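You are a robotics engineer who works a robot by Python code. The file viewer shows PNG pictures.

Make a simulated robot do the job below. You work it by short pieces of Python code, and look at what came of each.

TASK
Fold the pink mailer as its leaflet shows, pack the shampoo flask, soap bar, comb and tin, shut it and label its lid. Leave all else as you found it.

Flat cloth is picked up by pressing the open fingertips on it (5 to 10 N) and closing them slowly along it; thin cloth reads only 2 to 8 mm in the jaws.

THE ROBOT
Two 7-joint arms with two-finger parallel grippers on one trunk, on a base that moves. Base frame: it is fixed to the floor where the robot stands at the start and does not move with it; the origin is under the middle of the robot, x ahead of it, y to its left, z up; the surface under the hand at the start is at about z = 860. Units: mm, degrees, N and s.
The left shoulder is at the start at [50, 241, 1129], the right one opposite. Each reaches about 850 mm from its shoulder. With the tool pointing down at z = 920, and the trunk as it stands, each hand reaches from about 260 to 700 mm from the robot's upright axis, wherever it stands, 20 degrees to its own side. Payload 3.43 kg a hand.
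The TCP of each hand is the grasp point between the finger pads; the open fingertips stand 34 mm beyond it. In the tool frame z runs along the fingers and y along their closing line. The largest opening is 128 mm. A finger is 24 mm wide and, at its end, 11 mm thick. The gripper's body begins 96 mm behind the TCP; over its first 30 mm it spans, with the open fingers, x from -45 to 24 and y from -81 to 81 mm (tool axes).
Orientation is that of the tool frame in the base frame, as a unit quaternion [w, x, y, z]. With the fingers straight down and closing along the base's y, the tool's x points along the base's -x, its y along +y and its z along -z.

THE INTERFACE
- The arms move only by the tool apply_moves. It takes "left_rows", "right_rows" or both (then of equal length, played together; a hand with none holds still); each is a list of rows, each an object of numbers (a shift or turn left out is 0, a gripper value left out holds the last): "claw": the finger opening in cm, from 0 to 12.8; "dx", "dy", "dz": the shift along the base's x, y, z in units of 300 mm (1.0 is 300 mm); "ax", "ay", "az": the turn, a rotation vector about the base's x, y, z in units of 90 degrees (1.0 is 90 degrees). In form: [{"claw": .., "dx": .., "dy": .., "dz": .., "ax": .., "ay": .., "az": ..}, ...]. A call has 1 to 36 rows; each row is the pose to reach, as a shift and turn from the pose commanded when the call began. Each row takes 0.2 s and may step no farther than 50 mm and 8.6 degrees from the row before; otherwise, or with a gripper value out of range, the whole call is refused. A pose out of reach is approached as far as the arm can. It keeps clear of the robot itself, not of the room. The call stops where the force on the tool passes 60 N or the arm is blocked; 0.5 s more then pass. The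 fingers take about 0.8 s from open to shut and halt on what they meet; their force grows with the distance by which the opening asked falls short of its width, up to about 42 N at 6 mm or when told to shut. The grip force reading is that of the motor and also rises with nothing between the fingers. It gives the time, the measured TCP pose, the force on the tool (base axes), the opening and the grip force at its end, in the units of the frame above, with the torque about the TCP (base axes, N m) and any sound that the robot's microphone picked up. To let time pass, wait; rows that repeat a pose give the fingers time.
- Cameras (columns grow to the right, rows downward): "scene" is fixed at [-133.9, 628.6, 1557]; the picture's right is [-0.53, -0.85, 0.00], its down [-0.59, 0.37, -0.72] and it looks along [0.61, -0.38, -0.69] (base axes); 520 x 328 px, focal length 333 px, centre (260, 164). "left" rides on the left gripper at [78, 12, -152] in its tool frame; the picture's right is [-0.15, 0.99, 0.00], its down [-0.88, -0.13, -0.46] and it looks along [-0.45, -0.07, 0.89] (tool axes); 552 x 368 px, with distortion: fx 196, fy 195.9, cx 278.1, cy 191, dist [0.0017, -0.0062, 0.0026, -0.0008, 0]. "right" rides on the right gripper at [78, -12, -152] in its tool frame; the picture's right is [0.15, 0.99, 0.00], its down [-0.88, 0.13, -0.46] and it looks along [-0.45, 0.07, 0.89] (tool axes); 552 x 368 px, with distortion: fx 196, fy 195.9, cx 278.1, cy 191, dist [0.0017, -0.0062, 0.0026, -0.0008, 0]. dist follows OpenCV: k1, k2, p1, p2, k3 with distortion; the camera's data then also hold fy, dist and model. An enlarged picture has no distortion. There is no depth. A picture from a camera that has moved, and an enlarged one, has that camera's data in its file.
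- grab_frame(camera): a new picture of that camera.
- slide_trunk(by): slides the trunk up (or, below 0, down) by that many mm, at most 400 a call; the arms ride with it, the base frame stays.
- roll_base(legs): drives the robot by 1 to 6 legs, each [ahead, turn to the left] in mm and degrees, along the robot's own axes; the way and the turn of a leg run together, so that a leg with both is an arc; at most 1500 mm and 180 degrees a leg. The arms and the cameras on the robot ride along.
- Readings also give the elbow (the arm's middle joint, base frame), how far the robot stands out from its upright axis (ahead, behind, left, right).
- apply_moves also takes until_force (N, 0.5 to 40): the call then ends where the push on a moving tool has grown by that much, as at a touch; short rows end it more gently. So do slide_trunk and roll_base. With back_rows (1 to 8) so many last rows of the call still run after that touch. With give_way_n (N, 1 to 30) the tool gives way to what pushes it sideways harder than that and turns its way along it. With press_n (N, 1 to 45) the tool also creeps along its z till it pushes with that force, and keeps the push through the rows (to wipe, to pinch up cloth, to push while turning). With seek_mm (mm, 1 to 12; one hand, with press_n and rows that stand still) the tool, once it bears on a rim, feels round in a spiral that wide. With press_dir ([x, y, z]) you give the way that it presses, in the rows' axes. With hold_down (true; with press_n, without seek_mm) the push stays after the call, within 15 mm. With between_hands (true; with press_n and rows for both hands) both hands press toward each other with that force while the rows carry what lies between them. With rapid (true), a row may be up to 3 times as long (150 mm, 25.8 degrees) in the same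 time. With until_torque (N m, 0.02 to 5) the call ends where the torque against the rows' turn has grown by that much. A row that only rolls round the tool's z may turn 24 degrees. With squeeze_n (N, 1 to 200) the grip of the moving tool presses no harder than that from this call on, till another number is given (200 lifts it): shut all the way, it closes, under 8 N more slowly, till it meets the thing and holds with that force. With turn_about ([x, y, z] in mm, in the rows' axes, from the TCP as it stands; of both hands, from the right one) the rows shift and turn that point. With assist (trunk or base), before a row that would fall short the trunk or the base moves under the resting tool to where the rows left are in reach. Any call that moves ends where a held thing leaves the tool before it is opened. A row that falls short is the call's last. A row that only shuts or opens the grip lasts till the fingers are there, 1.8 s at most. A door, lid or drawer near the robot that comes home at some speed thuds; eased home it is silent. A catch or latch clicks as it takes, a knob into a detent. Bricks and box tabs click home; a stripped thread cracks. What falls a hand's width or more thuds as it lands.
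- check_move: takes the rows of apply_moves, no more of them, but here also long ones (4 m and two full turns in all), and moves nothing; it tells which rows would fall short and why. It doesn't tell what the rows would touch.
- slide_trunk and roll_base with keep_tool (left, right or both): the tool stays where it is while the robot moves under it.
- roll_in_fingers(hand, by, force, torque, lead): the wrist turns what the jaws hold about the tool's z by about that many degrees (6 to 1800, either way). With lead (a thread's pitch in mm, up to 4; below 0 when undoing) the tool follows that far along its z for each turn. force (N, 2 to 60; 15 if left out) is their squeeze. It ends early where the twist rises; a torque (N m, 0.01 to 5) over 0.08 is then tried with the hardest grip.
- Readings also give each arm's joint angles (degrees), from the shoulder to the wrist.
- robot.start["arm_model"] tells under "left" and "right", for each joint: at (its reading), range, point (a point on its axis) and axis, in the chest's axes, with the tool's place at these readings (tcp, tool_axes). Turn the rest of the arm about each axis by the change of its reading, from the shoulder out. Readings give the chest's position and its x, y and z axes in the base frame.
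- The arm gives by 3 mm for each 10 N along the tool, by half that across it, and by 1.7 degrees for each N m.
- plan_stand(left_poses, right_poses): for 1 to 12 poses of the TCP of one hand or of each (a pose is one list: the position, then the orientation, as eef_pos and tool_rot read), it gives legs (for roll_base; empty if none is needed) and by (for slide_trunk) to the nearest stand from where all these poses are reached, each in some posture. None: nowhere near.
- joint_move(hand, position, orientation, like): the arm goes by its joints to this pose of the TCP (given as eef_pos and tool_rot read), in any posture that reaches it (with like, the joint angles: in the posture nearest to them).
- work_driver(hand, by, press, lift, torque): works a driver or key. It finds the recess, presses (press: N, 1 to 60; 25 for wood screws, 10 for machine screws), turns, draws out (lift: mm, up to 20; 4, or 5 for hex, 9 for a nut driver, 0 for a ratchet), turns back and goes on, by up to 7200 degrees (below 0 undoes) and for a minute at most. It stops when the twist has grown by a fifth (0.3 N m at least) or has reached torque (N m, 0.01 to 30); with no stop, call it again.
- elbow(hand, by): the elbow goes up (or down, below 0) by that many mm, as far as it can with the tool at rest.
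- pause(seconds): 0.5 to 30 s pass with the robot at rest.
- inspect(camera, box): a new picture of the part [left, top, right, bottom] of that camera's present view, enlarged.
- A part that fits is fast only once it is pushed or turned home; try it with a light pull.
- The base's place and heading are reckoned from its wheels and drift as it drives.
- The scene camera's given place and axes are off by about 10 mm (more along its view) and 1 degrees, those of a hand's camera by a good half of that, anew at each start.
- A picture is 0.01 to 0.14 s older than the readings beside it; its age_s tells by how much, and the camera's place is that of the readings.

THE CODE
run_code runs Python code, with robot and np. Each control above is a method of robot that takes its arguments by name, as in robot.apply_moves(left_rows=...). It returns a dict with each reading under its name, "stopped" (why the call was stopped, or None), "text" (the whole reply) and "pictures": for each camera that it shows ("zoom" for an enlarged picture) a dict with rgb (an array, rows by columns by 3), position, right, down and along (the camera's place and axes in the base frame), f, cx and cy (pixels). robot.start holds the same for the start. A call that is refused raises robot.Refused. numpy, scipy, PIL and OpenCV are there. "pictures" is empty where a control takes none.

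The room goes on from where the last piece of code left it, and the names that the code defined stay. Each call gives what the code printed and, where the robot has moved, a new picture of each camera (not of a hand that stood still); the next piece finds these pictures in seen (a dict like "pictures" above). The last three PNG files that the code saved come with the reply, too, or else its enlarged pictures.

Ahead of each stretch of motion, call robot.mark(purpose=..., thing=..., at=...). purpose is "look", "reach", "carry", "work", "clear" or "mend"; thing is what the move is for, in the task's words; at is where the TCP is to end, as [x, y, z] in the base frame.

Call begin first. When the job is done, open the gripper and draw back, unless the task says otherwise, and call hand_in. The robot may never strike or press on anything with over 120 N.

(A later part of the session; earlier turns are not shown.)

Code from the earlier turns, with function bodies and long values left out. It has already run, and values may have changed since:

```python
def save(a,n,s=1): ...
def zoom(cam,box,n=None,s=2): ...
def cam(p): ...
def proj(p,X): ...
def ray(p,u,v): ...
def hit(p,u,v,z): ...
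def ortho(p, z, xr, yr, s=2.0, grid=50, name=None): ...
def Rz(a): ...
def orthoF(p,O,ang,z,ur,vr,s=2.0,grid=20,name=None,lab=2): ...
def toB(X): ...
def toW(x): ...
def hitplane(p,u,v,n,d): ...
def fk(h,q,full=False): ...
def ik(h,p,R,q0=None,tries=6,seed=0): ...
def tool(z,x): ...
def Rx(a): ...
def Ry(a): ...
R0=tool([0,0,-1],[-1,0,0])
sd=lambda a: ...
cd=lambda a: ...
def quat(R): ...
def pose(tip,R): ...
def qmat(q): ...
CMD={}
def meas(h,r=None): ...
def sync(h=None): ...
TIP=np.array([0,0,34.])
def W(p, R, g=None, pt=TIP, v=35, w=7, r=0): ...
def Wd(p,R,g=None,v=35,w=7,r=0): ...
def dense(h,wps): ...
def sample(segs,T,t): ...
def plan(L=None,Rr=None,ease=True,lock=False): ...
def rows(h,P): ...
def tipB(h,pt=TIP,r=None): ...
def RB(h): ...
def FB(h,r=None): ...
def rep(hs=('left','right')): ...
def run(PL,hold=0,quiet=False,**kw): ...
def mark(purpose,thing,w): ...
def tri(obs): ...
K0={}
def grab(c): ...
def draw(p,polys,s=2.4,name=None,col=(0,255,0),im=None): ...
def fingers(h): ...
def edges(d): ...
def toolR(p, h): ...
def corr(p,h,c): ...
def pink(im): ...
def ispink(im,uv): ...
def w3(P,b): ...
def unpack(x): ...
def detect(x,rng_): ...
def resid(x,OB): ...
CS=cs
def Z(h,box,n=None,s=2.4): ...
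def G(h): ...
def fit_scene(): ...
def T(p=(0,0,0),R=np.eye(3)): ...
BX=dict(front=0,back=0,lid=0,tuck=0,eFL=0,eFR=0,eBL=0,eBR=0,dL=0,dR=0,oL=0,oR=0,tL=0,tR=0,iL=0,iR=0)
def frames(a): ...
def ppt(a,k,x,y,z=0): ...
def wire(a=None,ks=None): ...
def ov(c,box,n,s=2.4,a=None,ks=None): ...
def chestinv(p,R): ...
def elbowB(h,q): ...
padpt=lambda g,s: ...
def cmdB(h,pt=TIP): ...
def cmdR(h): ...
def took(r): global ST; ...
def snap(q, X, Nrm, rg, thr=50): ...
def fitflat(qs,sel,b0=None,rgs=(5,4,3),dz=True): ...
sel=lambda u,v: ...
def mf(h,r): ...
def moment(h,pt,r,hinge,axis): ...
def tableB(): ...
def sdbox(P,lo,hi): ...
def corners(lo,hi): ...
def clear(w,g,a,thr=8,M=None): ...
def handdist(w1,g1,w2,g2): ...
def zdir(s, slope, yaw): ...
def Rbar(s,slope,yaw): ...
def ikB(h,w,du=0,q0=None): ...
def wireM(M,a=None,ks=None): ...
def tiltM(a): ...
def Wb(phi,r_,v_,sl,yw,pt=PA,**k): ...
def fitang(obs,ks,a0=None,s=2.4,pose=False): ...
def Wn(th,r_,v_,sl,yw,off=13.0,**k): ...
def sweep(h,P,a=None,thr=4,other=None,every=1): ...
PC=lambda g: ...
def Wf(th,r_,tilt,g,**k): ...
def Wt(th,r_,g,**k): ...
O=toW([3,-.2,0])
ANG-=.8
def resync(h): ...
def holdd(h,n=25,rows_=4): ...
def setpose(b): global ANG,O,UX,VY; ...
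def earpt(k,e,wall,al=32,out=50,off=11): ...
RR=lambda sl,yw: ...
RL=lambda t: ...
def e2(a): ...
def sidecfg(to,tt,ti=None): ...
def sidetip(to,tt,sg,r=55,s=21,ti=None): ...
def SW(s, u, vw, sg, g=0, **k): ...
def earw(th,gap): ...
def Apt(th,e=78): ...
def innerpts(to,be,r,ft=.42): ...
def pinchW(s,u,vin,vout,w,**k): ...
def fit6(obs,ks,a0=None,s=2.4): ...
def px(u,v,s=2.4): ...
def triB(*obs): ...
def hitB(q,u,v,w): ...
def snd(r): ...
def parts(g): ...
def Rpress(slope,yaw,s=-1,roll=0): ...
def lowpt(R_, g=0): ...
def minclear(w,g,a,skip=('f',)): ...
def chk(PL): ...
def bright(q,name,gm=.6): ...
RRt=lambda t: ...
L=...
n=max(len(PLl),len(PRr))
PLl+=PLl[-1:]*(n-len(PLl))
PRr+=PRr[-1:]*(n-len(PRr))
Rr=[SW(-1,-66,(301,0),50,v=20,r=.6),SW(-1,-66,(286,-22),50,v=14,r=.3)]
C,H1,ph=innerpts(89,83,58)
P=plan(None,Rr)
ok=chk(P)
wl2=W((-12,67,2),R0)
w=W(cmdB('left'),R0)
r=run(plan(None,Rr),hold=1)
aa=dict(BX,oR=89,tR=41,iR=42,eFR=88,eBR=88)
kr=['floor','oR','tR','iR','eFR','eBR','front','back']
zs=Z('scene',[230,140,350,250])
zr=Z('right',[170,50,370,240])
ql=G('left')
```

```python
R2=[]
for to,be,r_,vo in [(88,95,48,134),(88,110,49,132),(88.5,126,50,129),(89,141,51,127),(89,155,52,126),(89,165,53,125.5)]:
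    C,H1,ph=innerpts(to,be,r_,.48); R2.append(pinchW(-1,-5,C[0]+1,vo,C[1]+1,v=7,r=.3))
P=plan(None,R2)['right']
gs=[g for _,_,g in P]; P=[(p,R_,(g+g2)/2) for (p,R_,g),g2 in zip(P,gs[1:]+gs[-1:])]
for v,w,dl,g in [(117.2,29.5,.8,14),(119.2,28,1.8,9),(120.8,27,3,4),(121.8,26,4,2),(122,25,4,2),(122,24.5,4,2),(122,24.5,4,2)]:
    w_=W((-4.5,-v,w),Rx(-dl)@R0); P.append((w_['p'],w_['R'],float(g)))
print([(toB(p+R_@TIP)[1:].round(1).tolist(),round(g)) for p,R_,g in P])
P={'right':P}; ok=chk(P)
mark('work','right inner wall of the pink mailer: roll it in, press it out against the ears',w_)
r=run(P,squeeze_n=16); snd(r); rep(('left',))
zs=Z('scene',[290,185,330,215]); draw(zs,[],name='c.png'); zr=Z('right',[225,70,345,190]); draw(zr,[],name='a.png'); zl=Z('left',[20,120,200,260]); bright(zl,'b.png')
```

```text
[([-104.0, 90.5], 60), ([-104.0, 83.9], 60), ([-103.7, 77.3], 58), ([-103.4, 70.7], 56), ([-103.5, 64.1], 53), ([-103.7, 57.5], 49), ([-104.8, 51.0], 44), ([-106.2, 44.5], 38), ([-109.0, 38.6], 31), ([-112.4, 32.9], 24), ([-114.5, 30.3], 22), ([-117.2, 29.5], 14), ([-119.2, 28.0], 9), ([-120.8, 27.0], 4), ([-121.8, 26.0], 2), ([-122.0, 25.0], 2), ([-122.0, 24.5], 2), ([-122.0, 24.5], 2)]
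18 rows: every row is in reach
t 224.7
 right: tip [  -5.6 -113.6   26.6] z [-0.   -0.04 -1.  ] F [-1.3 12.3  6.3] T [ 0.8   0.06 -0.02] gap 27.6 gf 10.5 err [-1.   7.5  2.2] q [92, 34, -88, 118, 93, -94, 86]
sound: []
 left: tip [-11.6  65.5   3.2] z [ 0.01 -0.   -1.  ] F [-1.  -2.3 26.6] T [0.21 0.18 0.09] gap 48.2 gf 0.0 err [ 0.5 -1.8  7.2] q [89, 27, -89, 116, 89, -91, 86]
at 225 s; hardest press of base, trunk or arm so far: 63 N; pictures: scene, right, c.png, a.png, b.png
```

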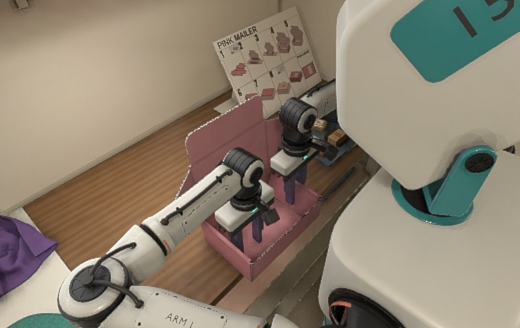

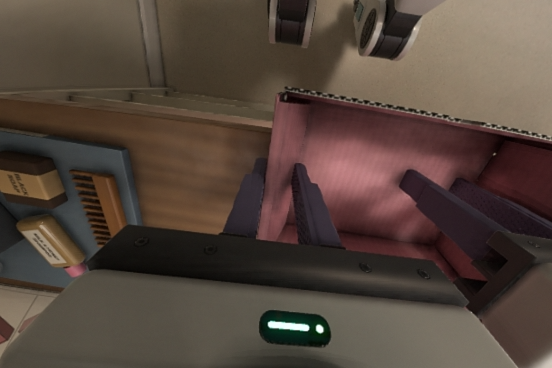

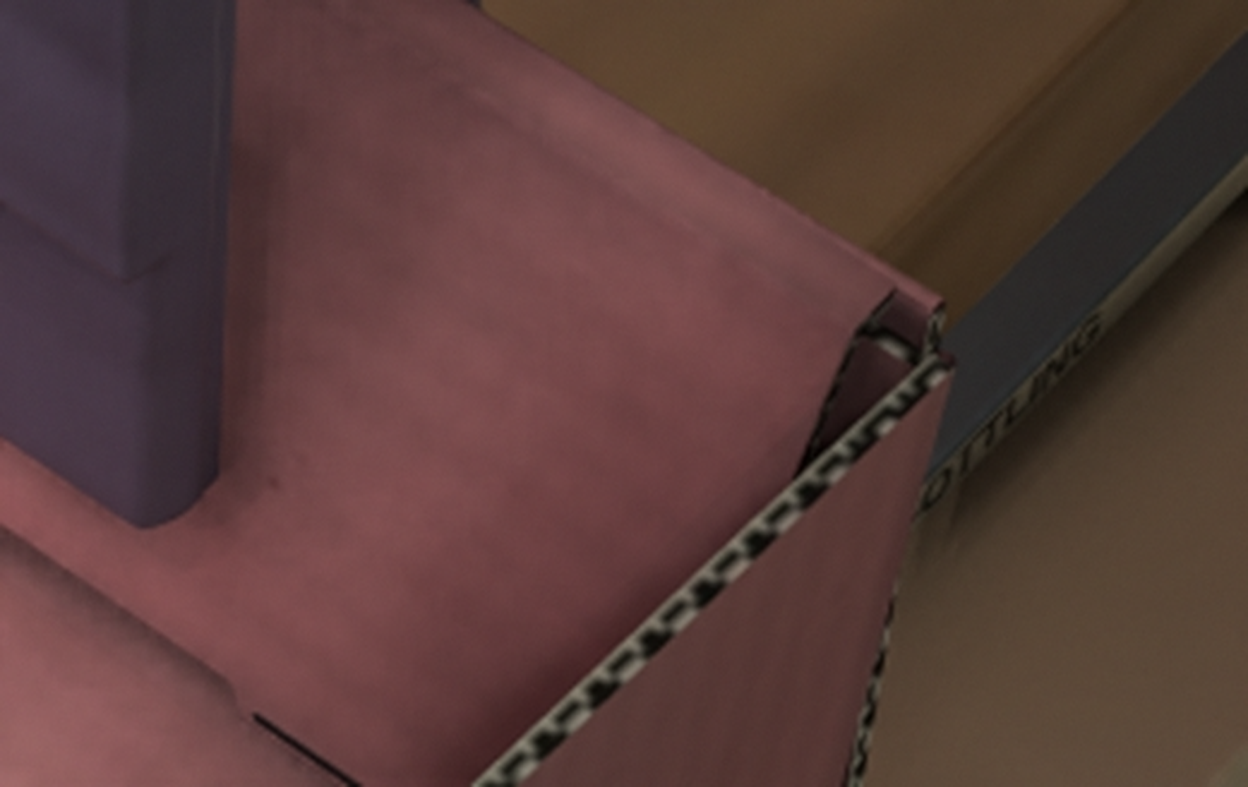

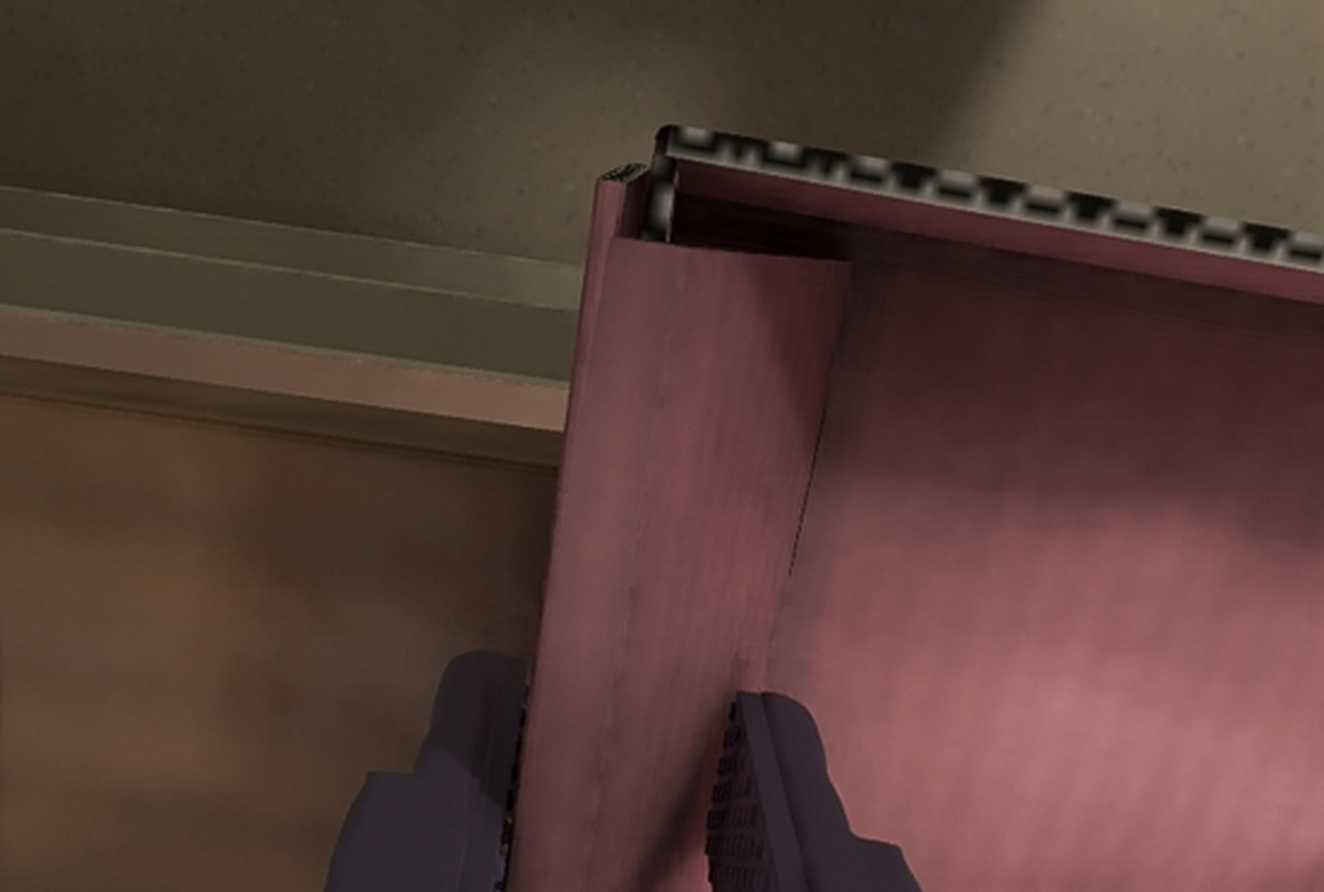

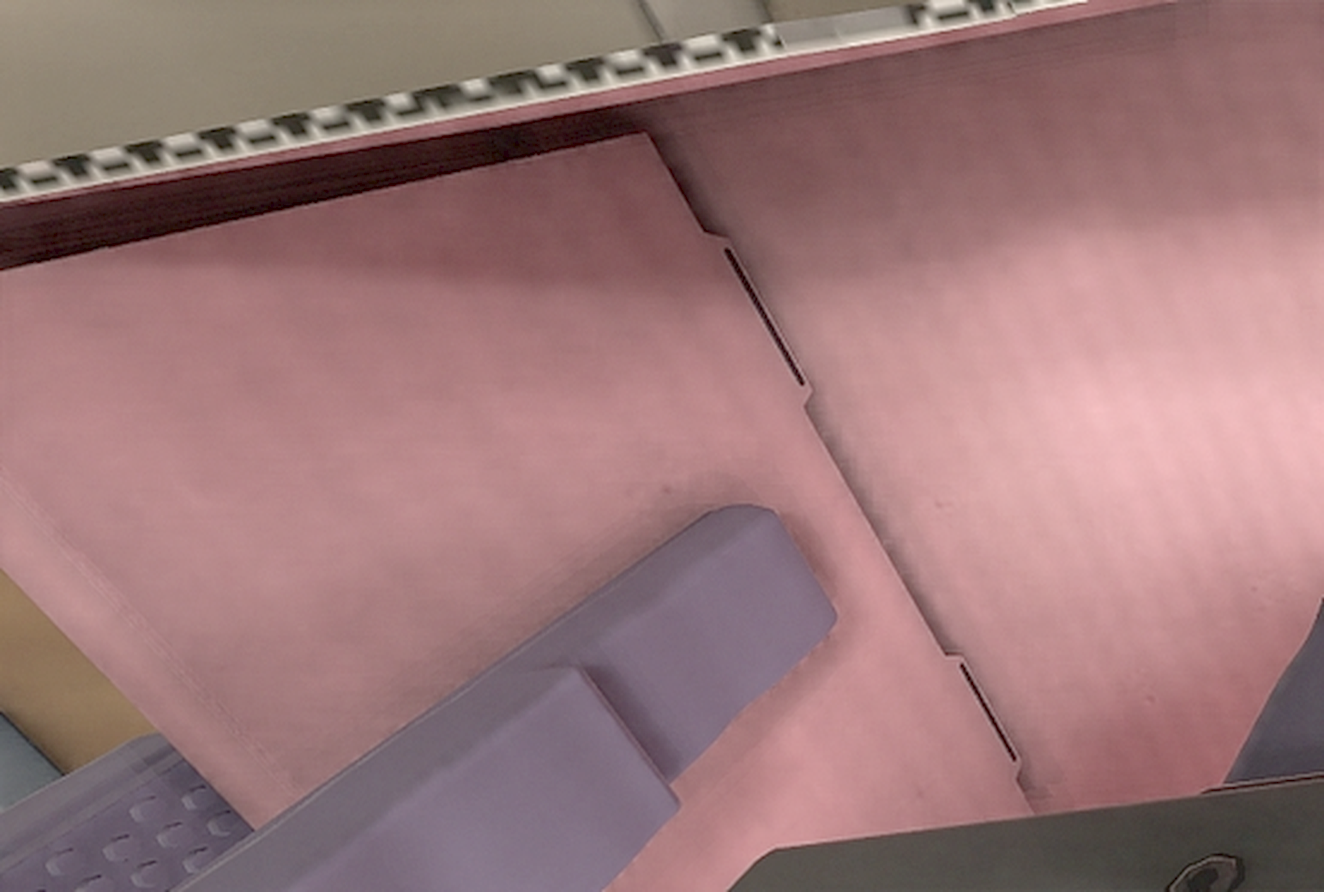

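```python
seq=[(119.5,27.5,3.2),(119.5,28.5,3),(120.5,28.5,3),(121.5,28.5,3),(121.8,28,3),(121.8,27,3),(121.8,26,3),(121.8,26,3)]
ws=[W((-4.5,-v,w),Rx(-dl)@R0) for v,w,dl in seq]
mark('work','right inner wall of the pink mailer: press it out, tabs into slots',ws[-1])
r=run({'right':[(w['p'],w['R'],0.) for w in ws]},squeeze_n=200); snd(r); rep(('left',))
zs=Z('scene',[270,175,330,225]); draw(zs,[],name='c.png'); zr=Z('right',[225,70,345,190]); draw(zr,[],name='a.png'); zl=Z('left',[20,120,200,260]); bright(zl,'b.png')
```

```text
t 226.4
 right: tip [  -4.9 -120.7   28.4] z [-0.   -0.01 -1.  ] F [-0.5 -2.8  8. ] T [ 1.1  -0.08  0.02] gap 8.5 gf 42.4 err [-0.3 -0.2  2.4] q [92, 37, -87, 119, 94, -94, 85]
sound: []
 left: tip [-11.6  65.6   3.2] z [ 0.01 -0.   -1.  ] F [-2.7  1.1 27.5] T [0.16 0.2  0.04] gap 48.2 gf 0.1 err [ 0.6 -1.7  7.2] q [89, 28, -89, 116, 89, -91, 86]
at 226 s; hardest press of base, trunk or arm so far: 63 N; pictures: scene, right, c.png, a.png, b.png
```

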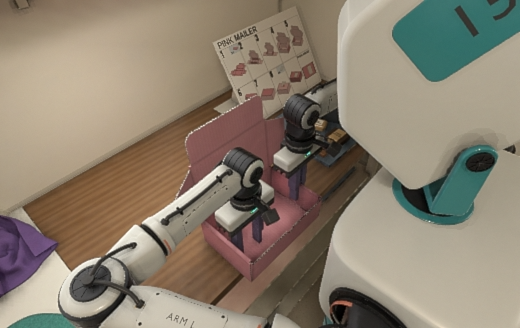

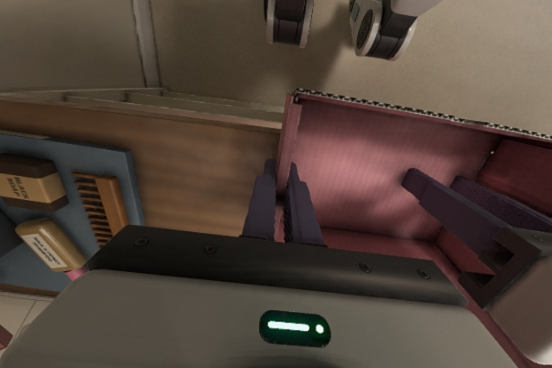

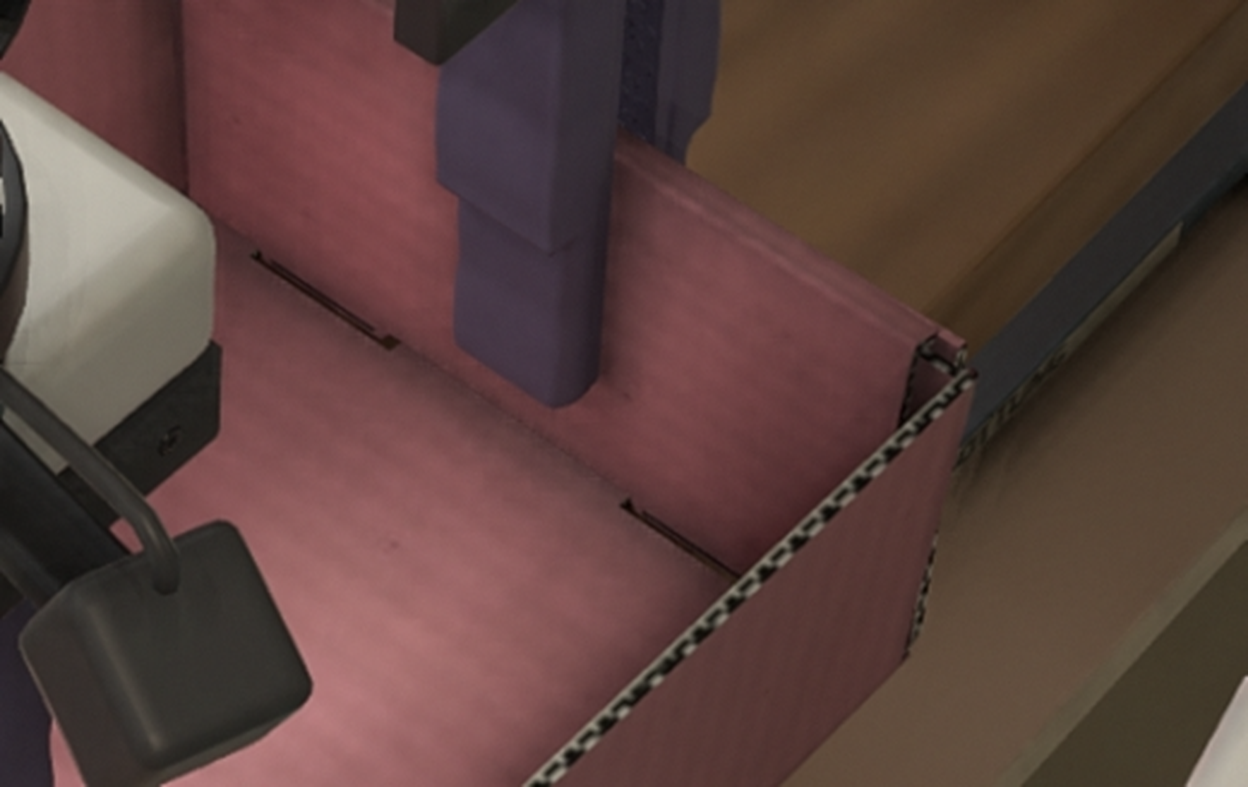

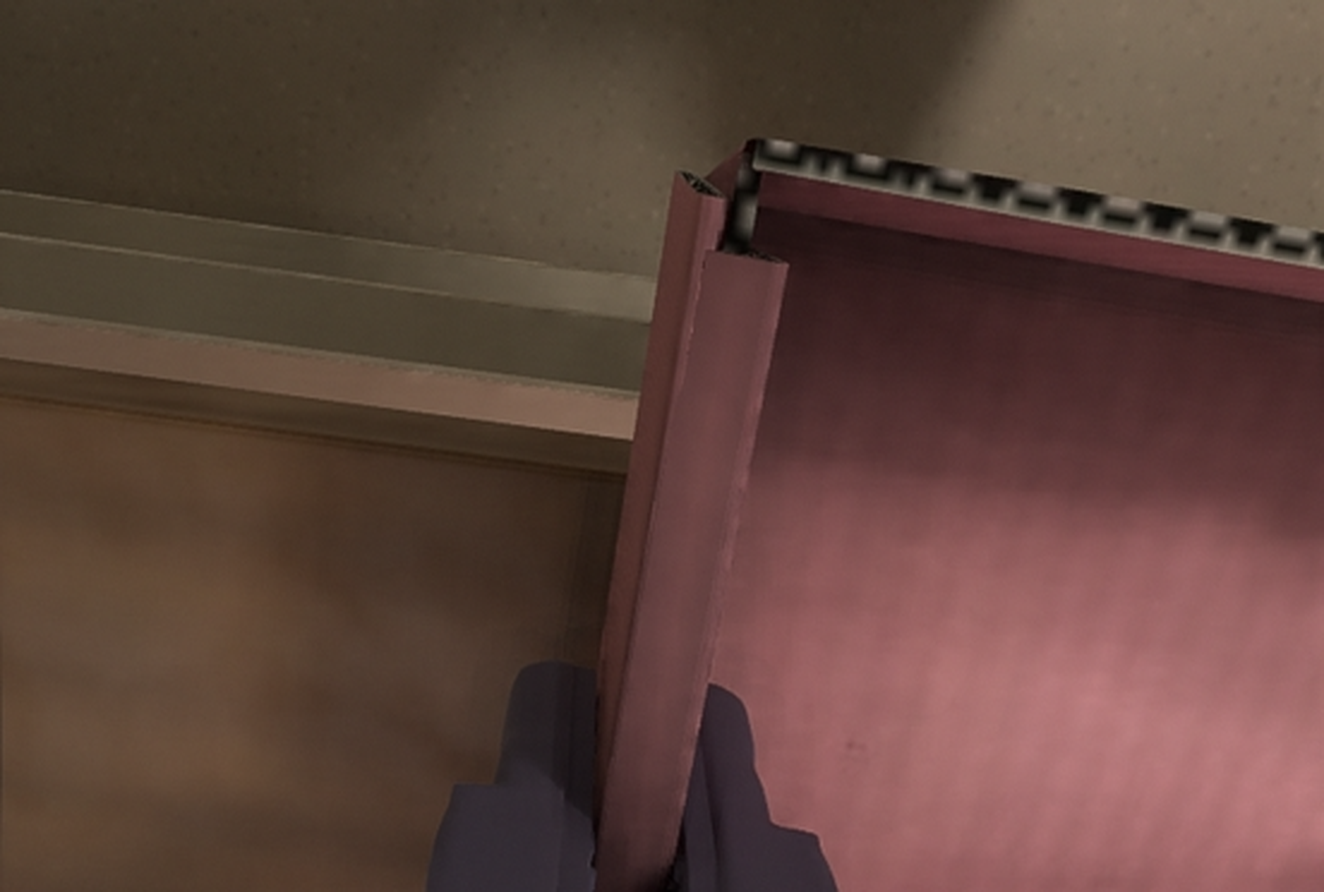

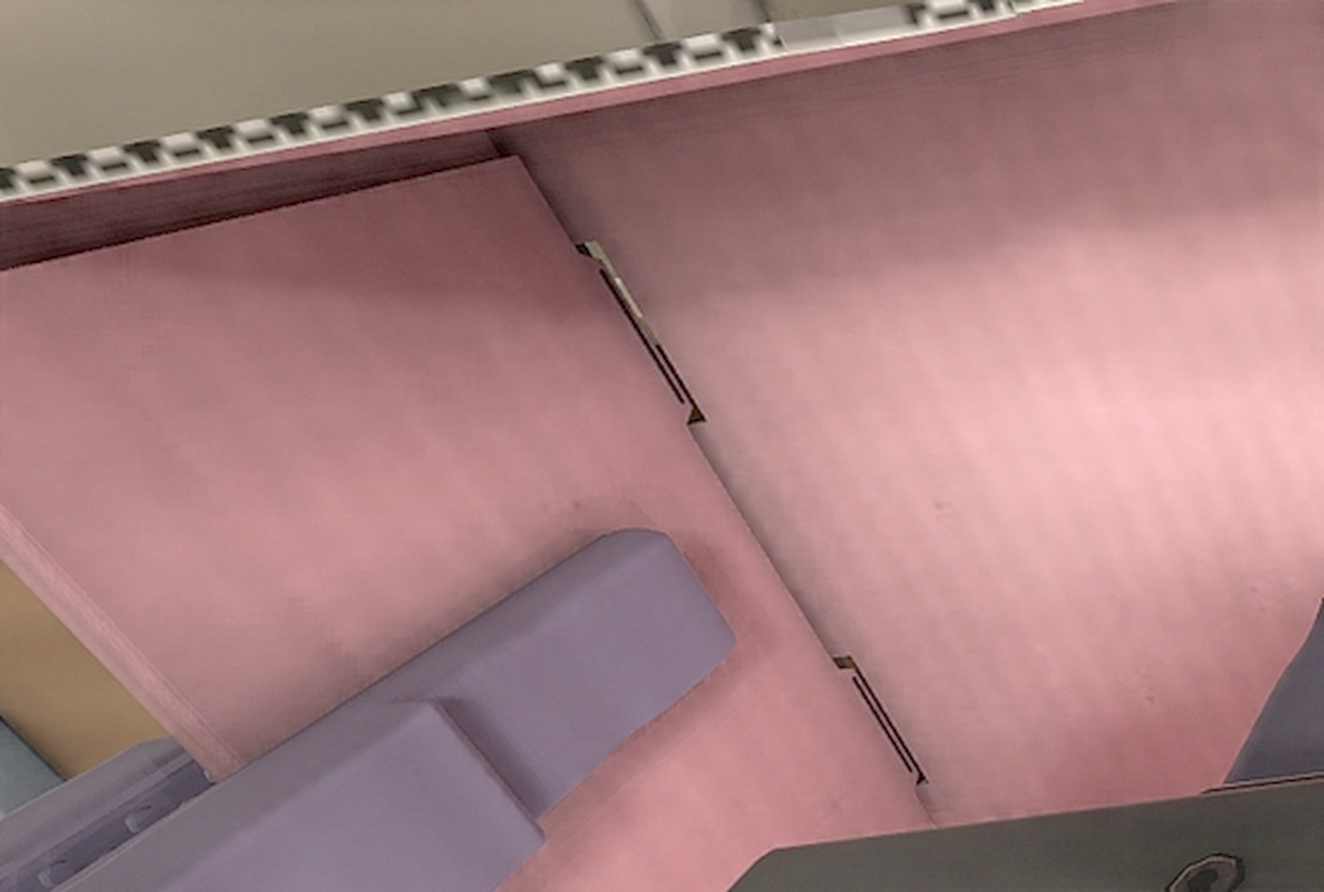

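```python
seq=[(121.3,25,2.2),(121,23,1.6),(121,20,1.6),(121,17,1.6),(121,15,1.6),(121,15,1.6)]
ws=[W((-4.5,-v,w),Rx(-dl)@R0) for v,w,dl in seq]
mark('work','right inner wall of the pink mailer: press it down, tabs into slots',ws[-1])
r=run({'right':[(w['p'],w['R'],0.) for w in ws]},squeeze_n=12); snd(r); rep(('left',))
zs=Z('scene',[270,175,330,225]); draw(zs,[],name='c.png'); zl=Z('left',[60,130,180,260]); bright(zl,'b.png')
```

```text
>> None {'heard': 'click, click'}
t 227.7
 right: tip [  -4.8 -120.2   23. ] z [ 0.   -0.01 -1.  ] F [ 0.8 -2.1 18.2] T [ 0.38 -0.02  0.  ] gap 9.6 gf 13.1 err [-0.3  0.3  8. ] q [91, 37, -87, 120, 92, -93, 85]
sound: ['heard: click, click']
 left: tip [-11.5  65.6   3.2] z [ 0.01 -0.   -1.  ] F [-1.   0.2 27.6] T [0.17 0.22 0.02] gap 48.2 gf 0.1 err [ 0.6 -1.7  7.2] q [89, 27, -89, 116, 89, -91, 86]
at 228 s; hardest press of base, trunk or arm so far: 63 N; pictures: scene, right, c.png, b.png
```

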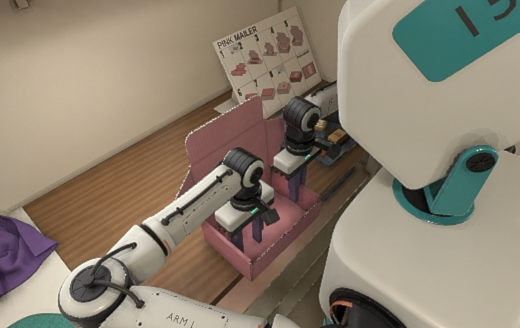

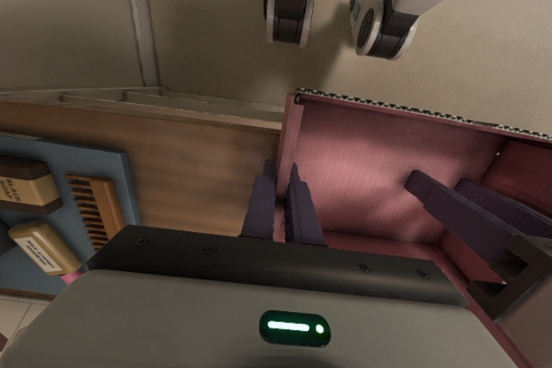

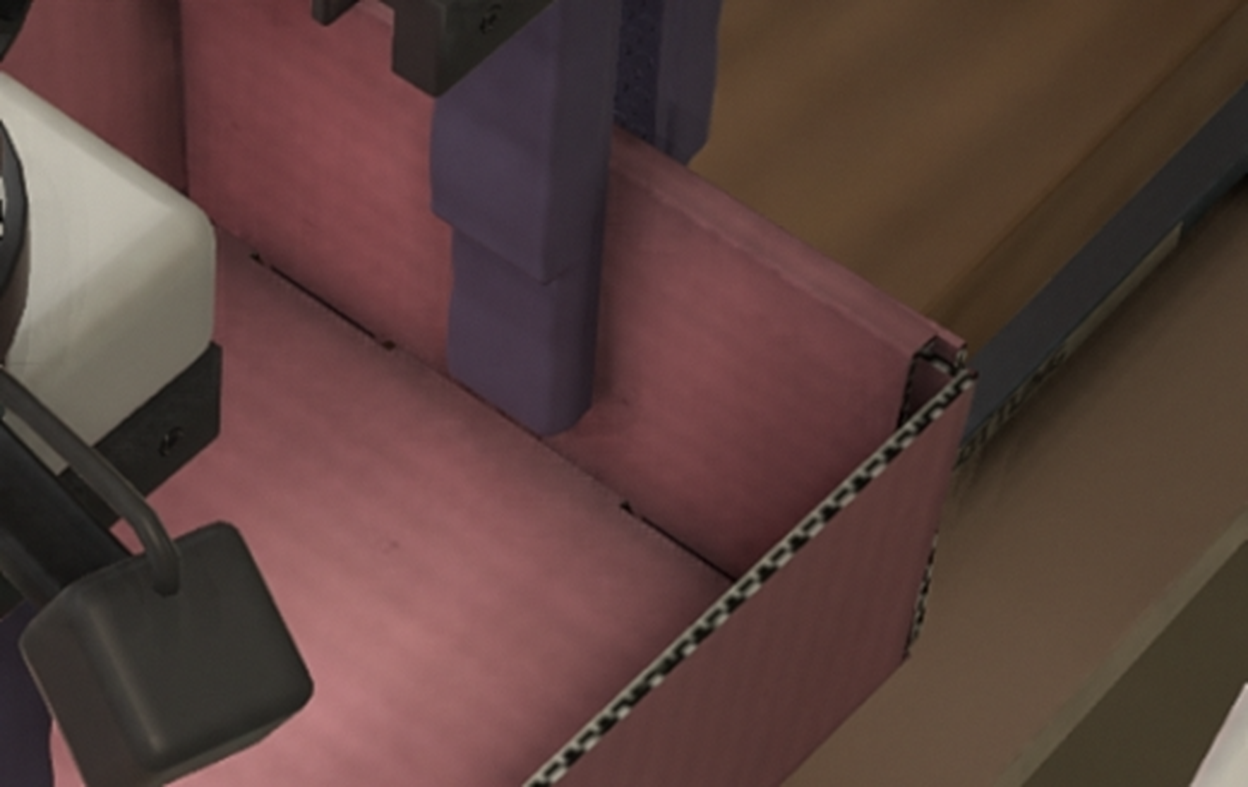

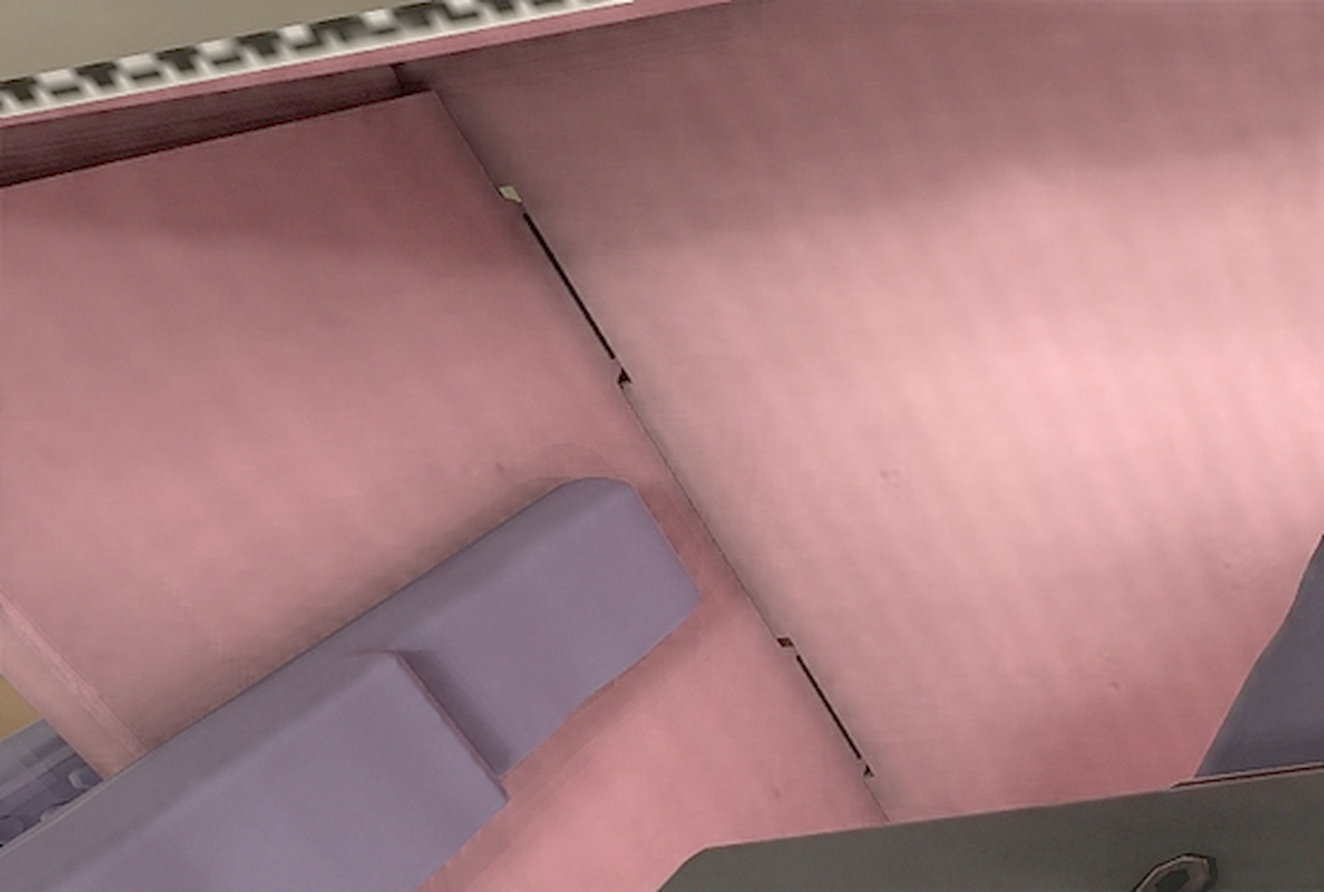

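```python
zr=Z('right',[455,140,535,260]); bright(zr,'a.png')
zg=Z('right',[0,135,150,290]); draw(zg,[],name='b.png')
zs=Z('scene',[258,80,345,175]); draw(zs,[],name='c.png')
print(type(K0), [ (k,(v['rgb'].shape,np.round(v['position']))) for k,v in K0.items()] if isinstance(K0,dict) else len(K0))
```

```text
Traceback (most recent call last):
  File "code129", line 4, in <module>
    print(type(K0), [ (k,(v['rgb'].shape,np.round(v['position']))) for k,v in K0.items()] if isinstance(K0,dict) else len(K0))
                          ~^^^^^^^
KeyError: 'rgb'
at 228 s; hardest press of base, trunk or arm so far: 63 N; pictures: a.png, b.png, c.png
```

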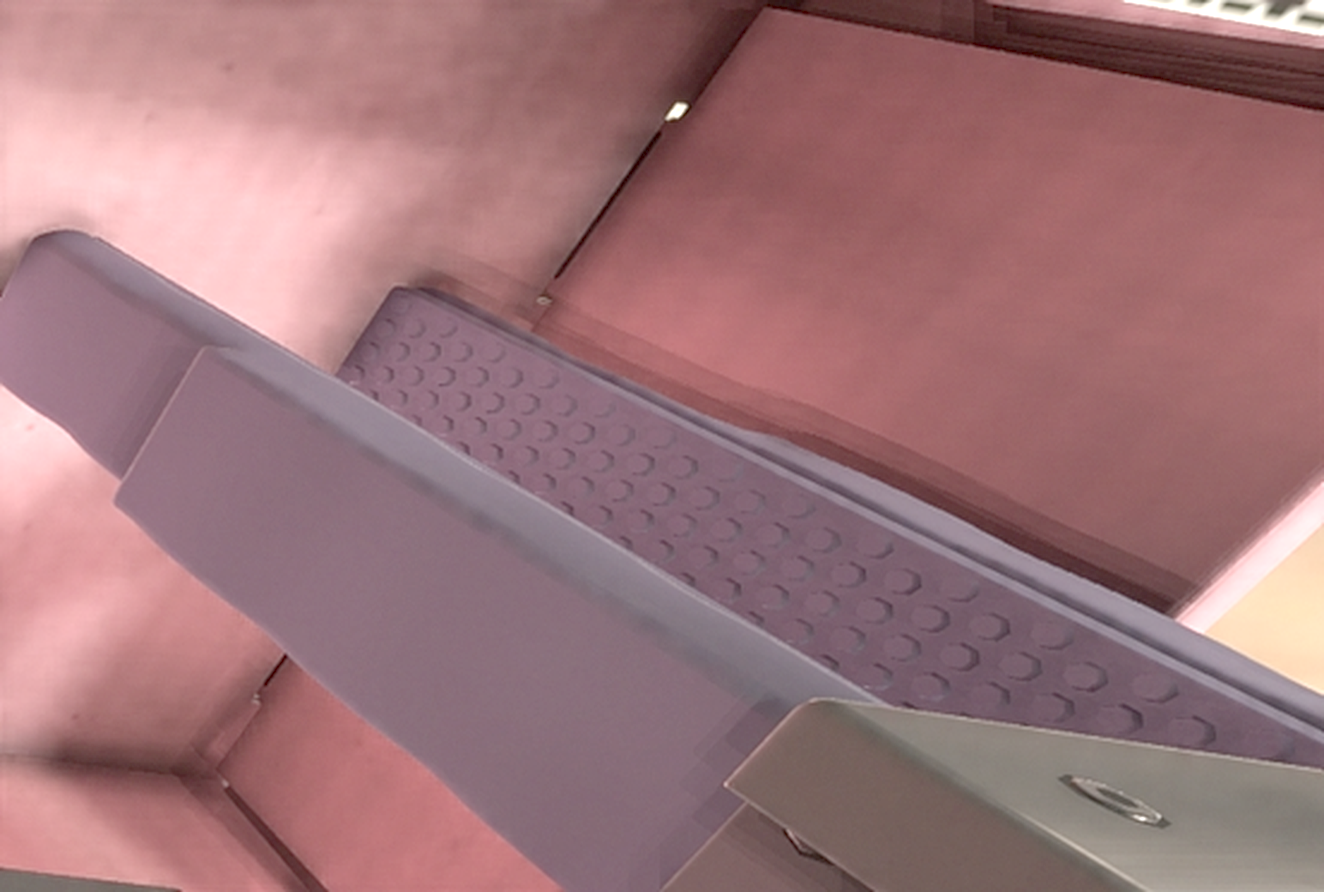

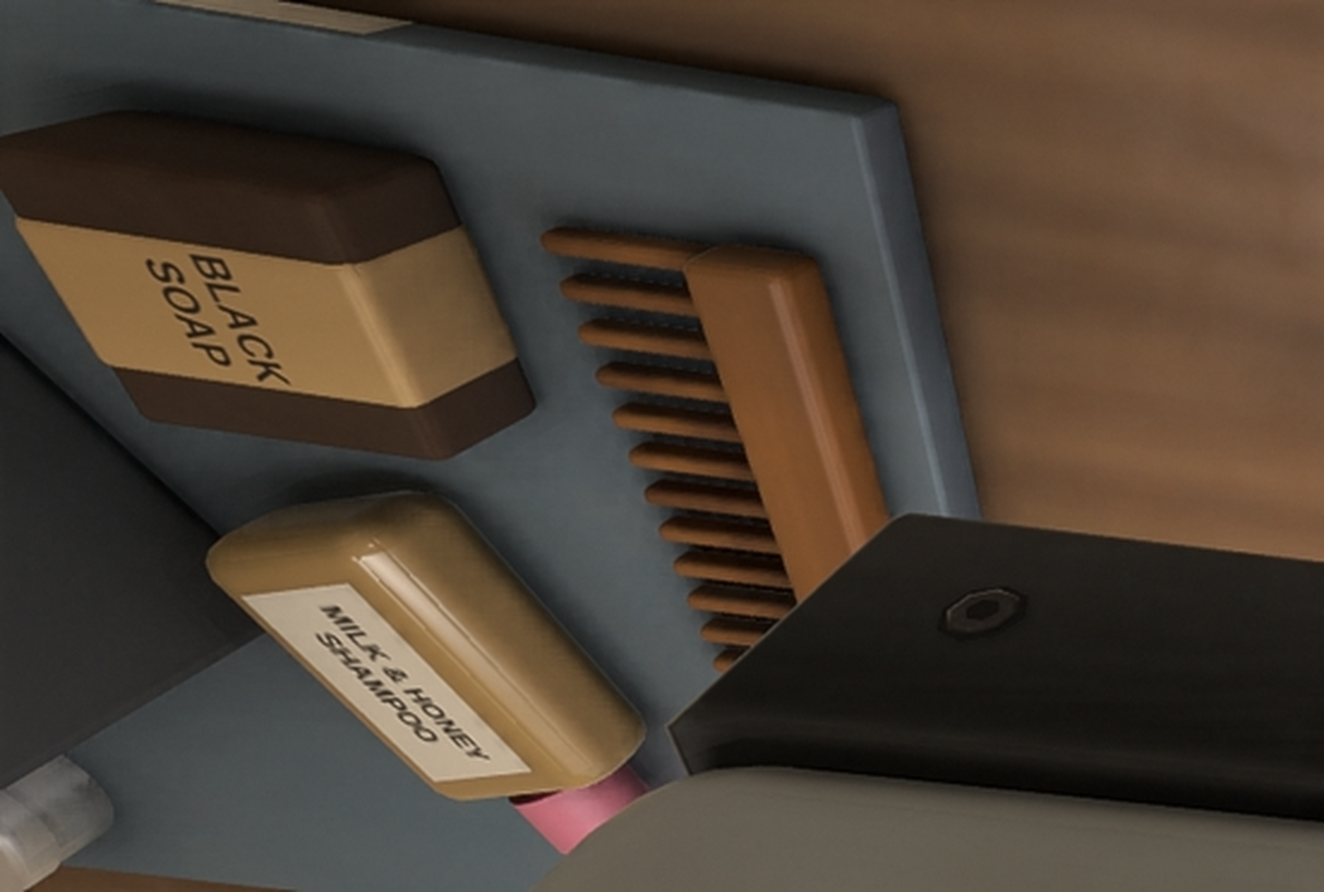

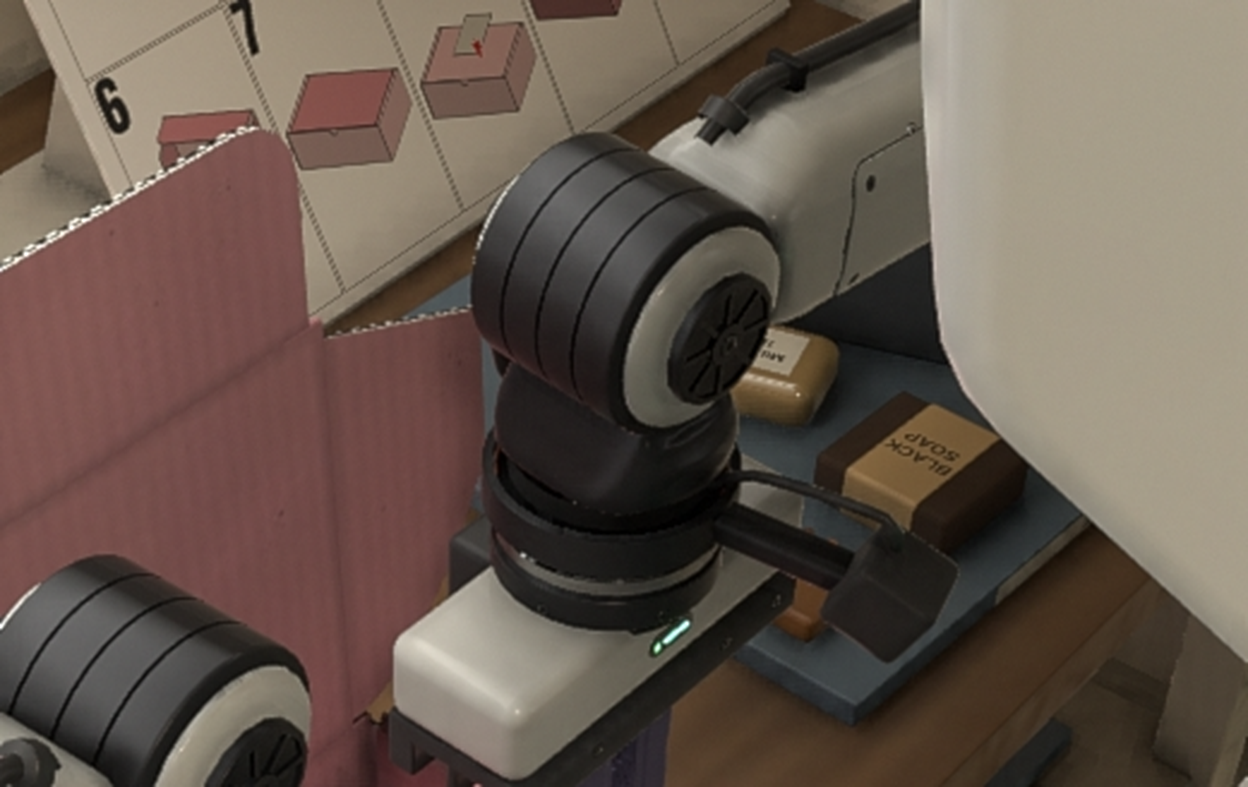

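```python
def desc(x,d=0):
    if isinstance(x,dict) and 'rgb' in x: return ('pic',x['rgb'].shape,np.round(x['position']).tolist(),round(x['f']))
    if isinstance(x,dict): return {k:desc(v) for k,v in x.items()}
    if isinstance(x,(list,tuple)): return [desc(v) for v in x]
    return type(x).__name__
print(desc(K0))
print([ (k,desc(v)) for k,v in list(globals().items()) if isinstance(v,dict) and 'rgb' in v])
print(CS)
```

```text
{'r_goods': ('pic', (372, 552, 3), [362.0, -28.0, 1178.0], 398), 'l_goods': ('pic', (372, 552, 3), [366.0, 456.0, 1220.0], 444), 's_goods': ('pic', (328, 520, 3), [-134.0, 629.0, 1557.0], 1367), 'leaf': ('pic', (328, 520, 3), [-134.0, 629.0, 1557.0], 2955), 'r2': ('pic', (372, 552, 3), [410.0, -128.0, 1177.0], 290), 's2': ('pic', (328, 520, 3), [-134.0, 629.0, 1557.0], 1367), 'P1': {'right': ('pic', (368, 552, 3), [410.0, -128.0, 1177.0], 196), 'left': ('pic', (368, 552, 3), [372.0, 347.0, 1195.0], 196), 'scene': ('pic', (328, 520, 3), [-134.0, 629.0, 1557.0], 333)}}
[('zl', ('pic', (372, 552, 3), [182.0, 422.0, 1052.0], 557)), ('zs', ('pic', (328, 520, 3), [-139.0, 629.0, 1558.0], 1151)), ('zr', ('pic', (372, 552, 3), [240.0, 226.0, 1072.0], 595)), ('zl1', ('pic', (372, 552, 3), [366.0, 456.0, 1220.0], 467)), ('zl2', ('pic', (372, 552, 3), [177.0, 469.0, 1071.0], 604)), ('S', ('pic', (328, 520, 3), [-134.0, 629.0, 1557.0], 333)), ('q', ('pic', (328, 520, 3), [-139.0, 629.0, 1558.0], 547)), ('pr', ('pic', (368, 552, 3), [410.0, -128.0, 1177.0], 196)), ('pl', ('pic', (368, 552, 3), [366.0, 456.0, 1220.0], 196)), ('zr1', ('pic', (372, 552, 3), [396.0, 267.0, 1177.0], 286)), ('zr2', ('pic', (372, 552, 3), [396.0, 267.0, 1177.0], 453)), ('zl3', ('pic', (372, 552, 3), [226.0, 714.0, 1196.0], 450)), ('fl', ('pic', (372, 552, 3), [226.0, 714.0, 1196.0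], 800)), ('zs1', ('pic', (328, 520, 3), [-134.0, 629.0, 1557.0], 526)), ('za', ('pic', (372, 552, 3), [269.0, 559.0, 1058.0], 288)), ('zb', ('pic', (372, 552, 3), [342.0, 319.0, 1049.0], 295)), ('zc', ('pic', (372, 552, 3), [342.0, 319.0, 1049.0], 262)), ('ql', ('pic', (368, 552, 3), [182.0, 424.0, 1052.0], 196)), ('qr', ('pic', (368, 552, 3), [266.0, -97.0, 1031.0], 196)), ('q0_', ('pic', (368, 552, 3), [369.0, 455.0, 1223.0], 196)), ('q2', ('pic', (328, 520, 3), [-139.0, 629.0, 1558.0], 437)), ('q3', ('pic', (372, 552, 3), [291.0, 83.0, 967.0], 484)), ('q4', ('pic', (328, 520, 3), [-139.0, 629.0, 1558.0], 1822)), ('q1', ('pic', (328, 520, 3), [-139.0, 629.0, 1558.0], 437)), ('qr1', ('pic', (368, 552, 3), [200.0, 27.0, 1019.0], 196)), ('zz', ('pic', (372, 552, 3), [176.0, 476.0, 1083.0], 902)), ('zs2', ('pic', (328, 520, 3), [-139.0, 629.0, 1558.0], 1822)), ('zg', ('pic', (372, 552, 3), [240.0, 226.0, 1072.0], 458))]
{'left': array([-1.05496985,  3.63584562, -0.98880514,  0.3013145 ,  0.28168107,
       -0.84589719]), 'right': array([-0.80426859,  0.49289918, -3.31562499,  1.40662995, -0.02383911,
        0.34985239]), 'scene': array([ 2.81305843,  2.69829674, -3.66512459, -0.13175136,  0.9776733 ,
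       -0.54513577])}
at 228 s; hardest press of base, trunk or arm so far: 63 N; pictures: none, as the robot has not moved
```

```python
kr2=corr(K0['r2'],'right',CS['right']); krg=corr(K0['r_goods'],'right',CS['right']); ksg=corr(K0['s_goods'],'scene',CS['scene']); kp=corr(K0['P1']['right'],'right',CS['right'])
orthoF(kr2,O,ANG,32,(-60,340),(-720,-260),s=2.6,name='a.png')
draw(kr2,[],name='b.png'); draw(K0['leaf'],[],name='c.png'); print(O,ANG,toB(kr2['position']),toB(krg['position']))
```

```text
[287.51881421 372.96030321 860.        ] 14.977655115722484 [ -11.13813668 -516.94481493  320.49170549] [ -32.9314391  -407.65051433  320.97689546]
at 228 s; hardest press of base, trunk or arm so far: 63 N; pictures: a.png, b.png, c.png
```

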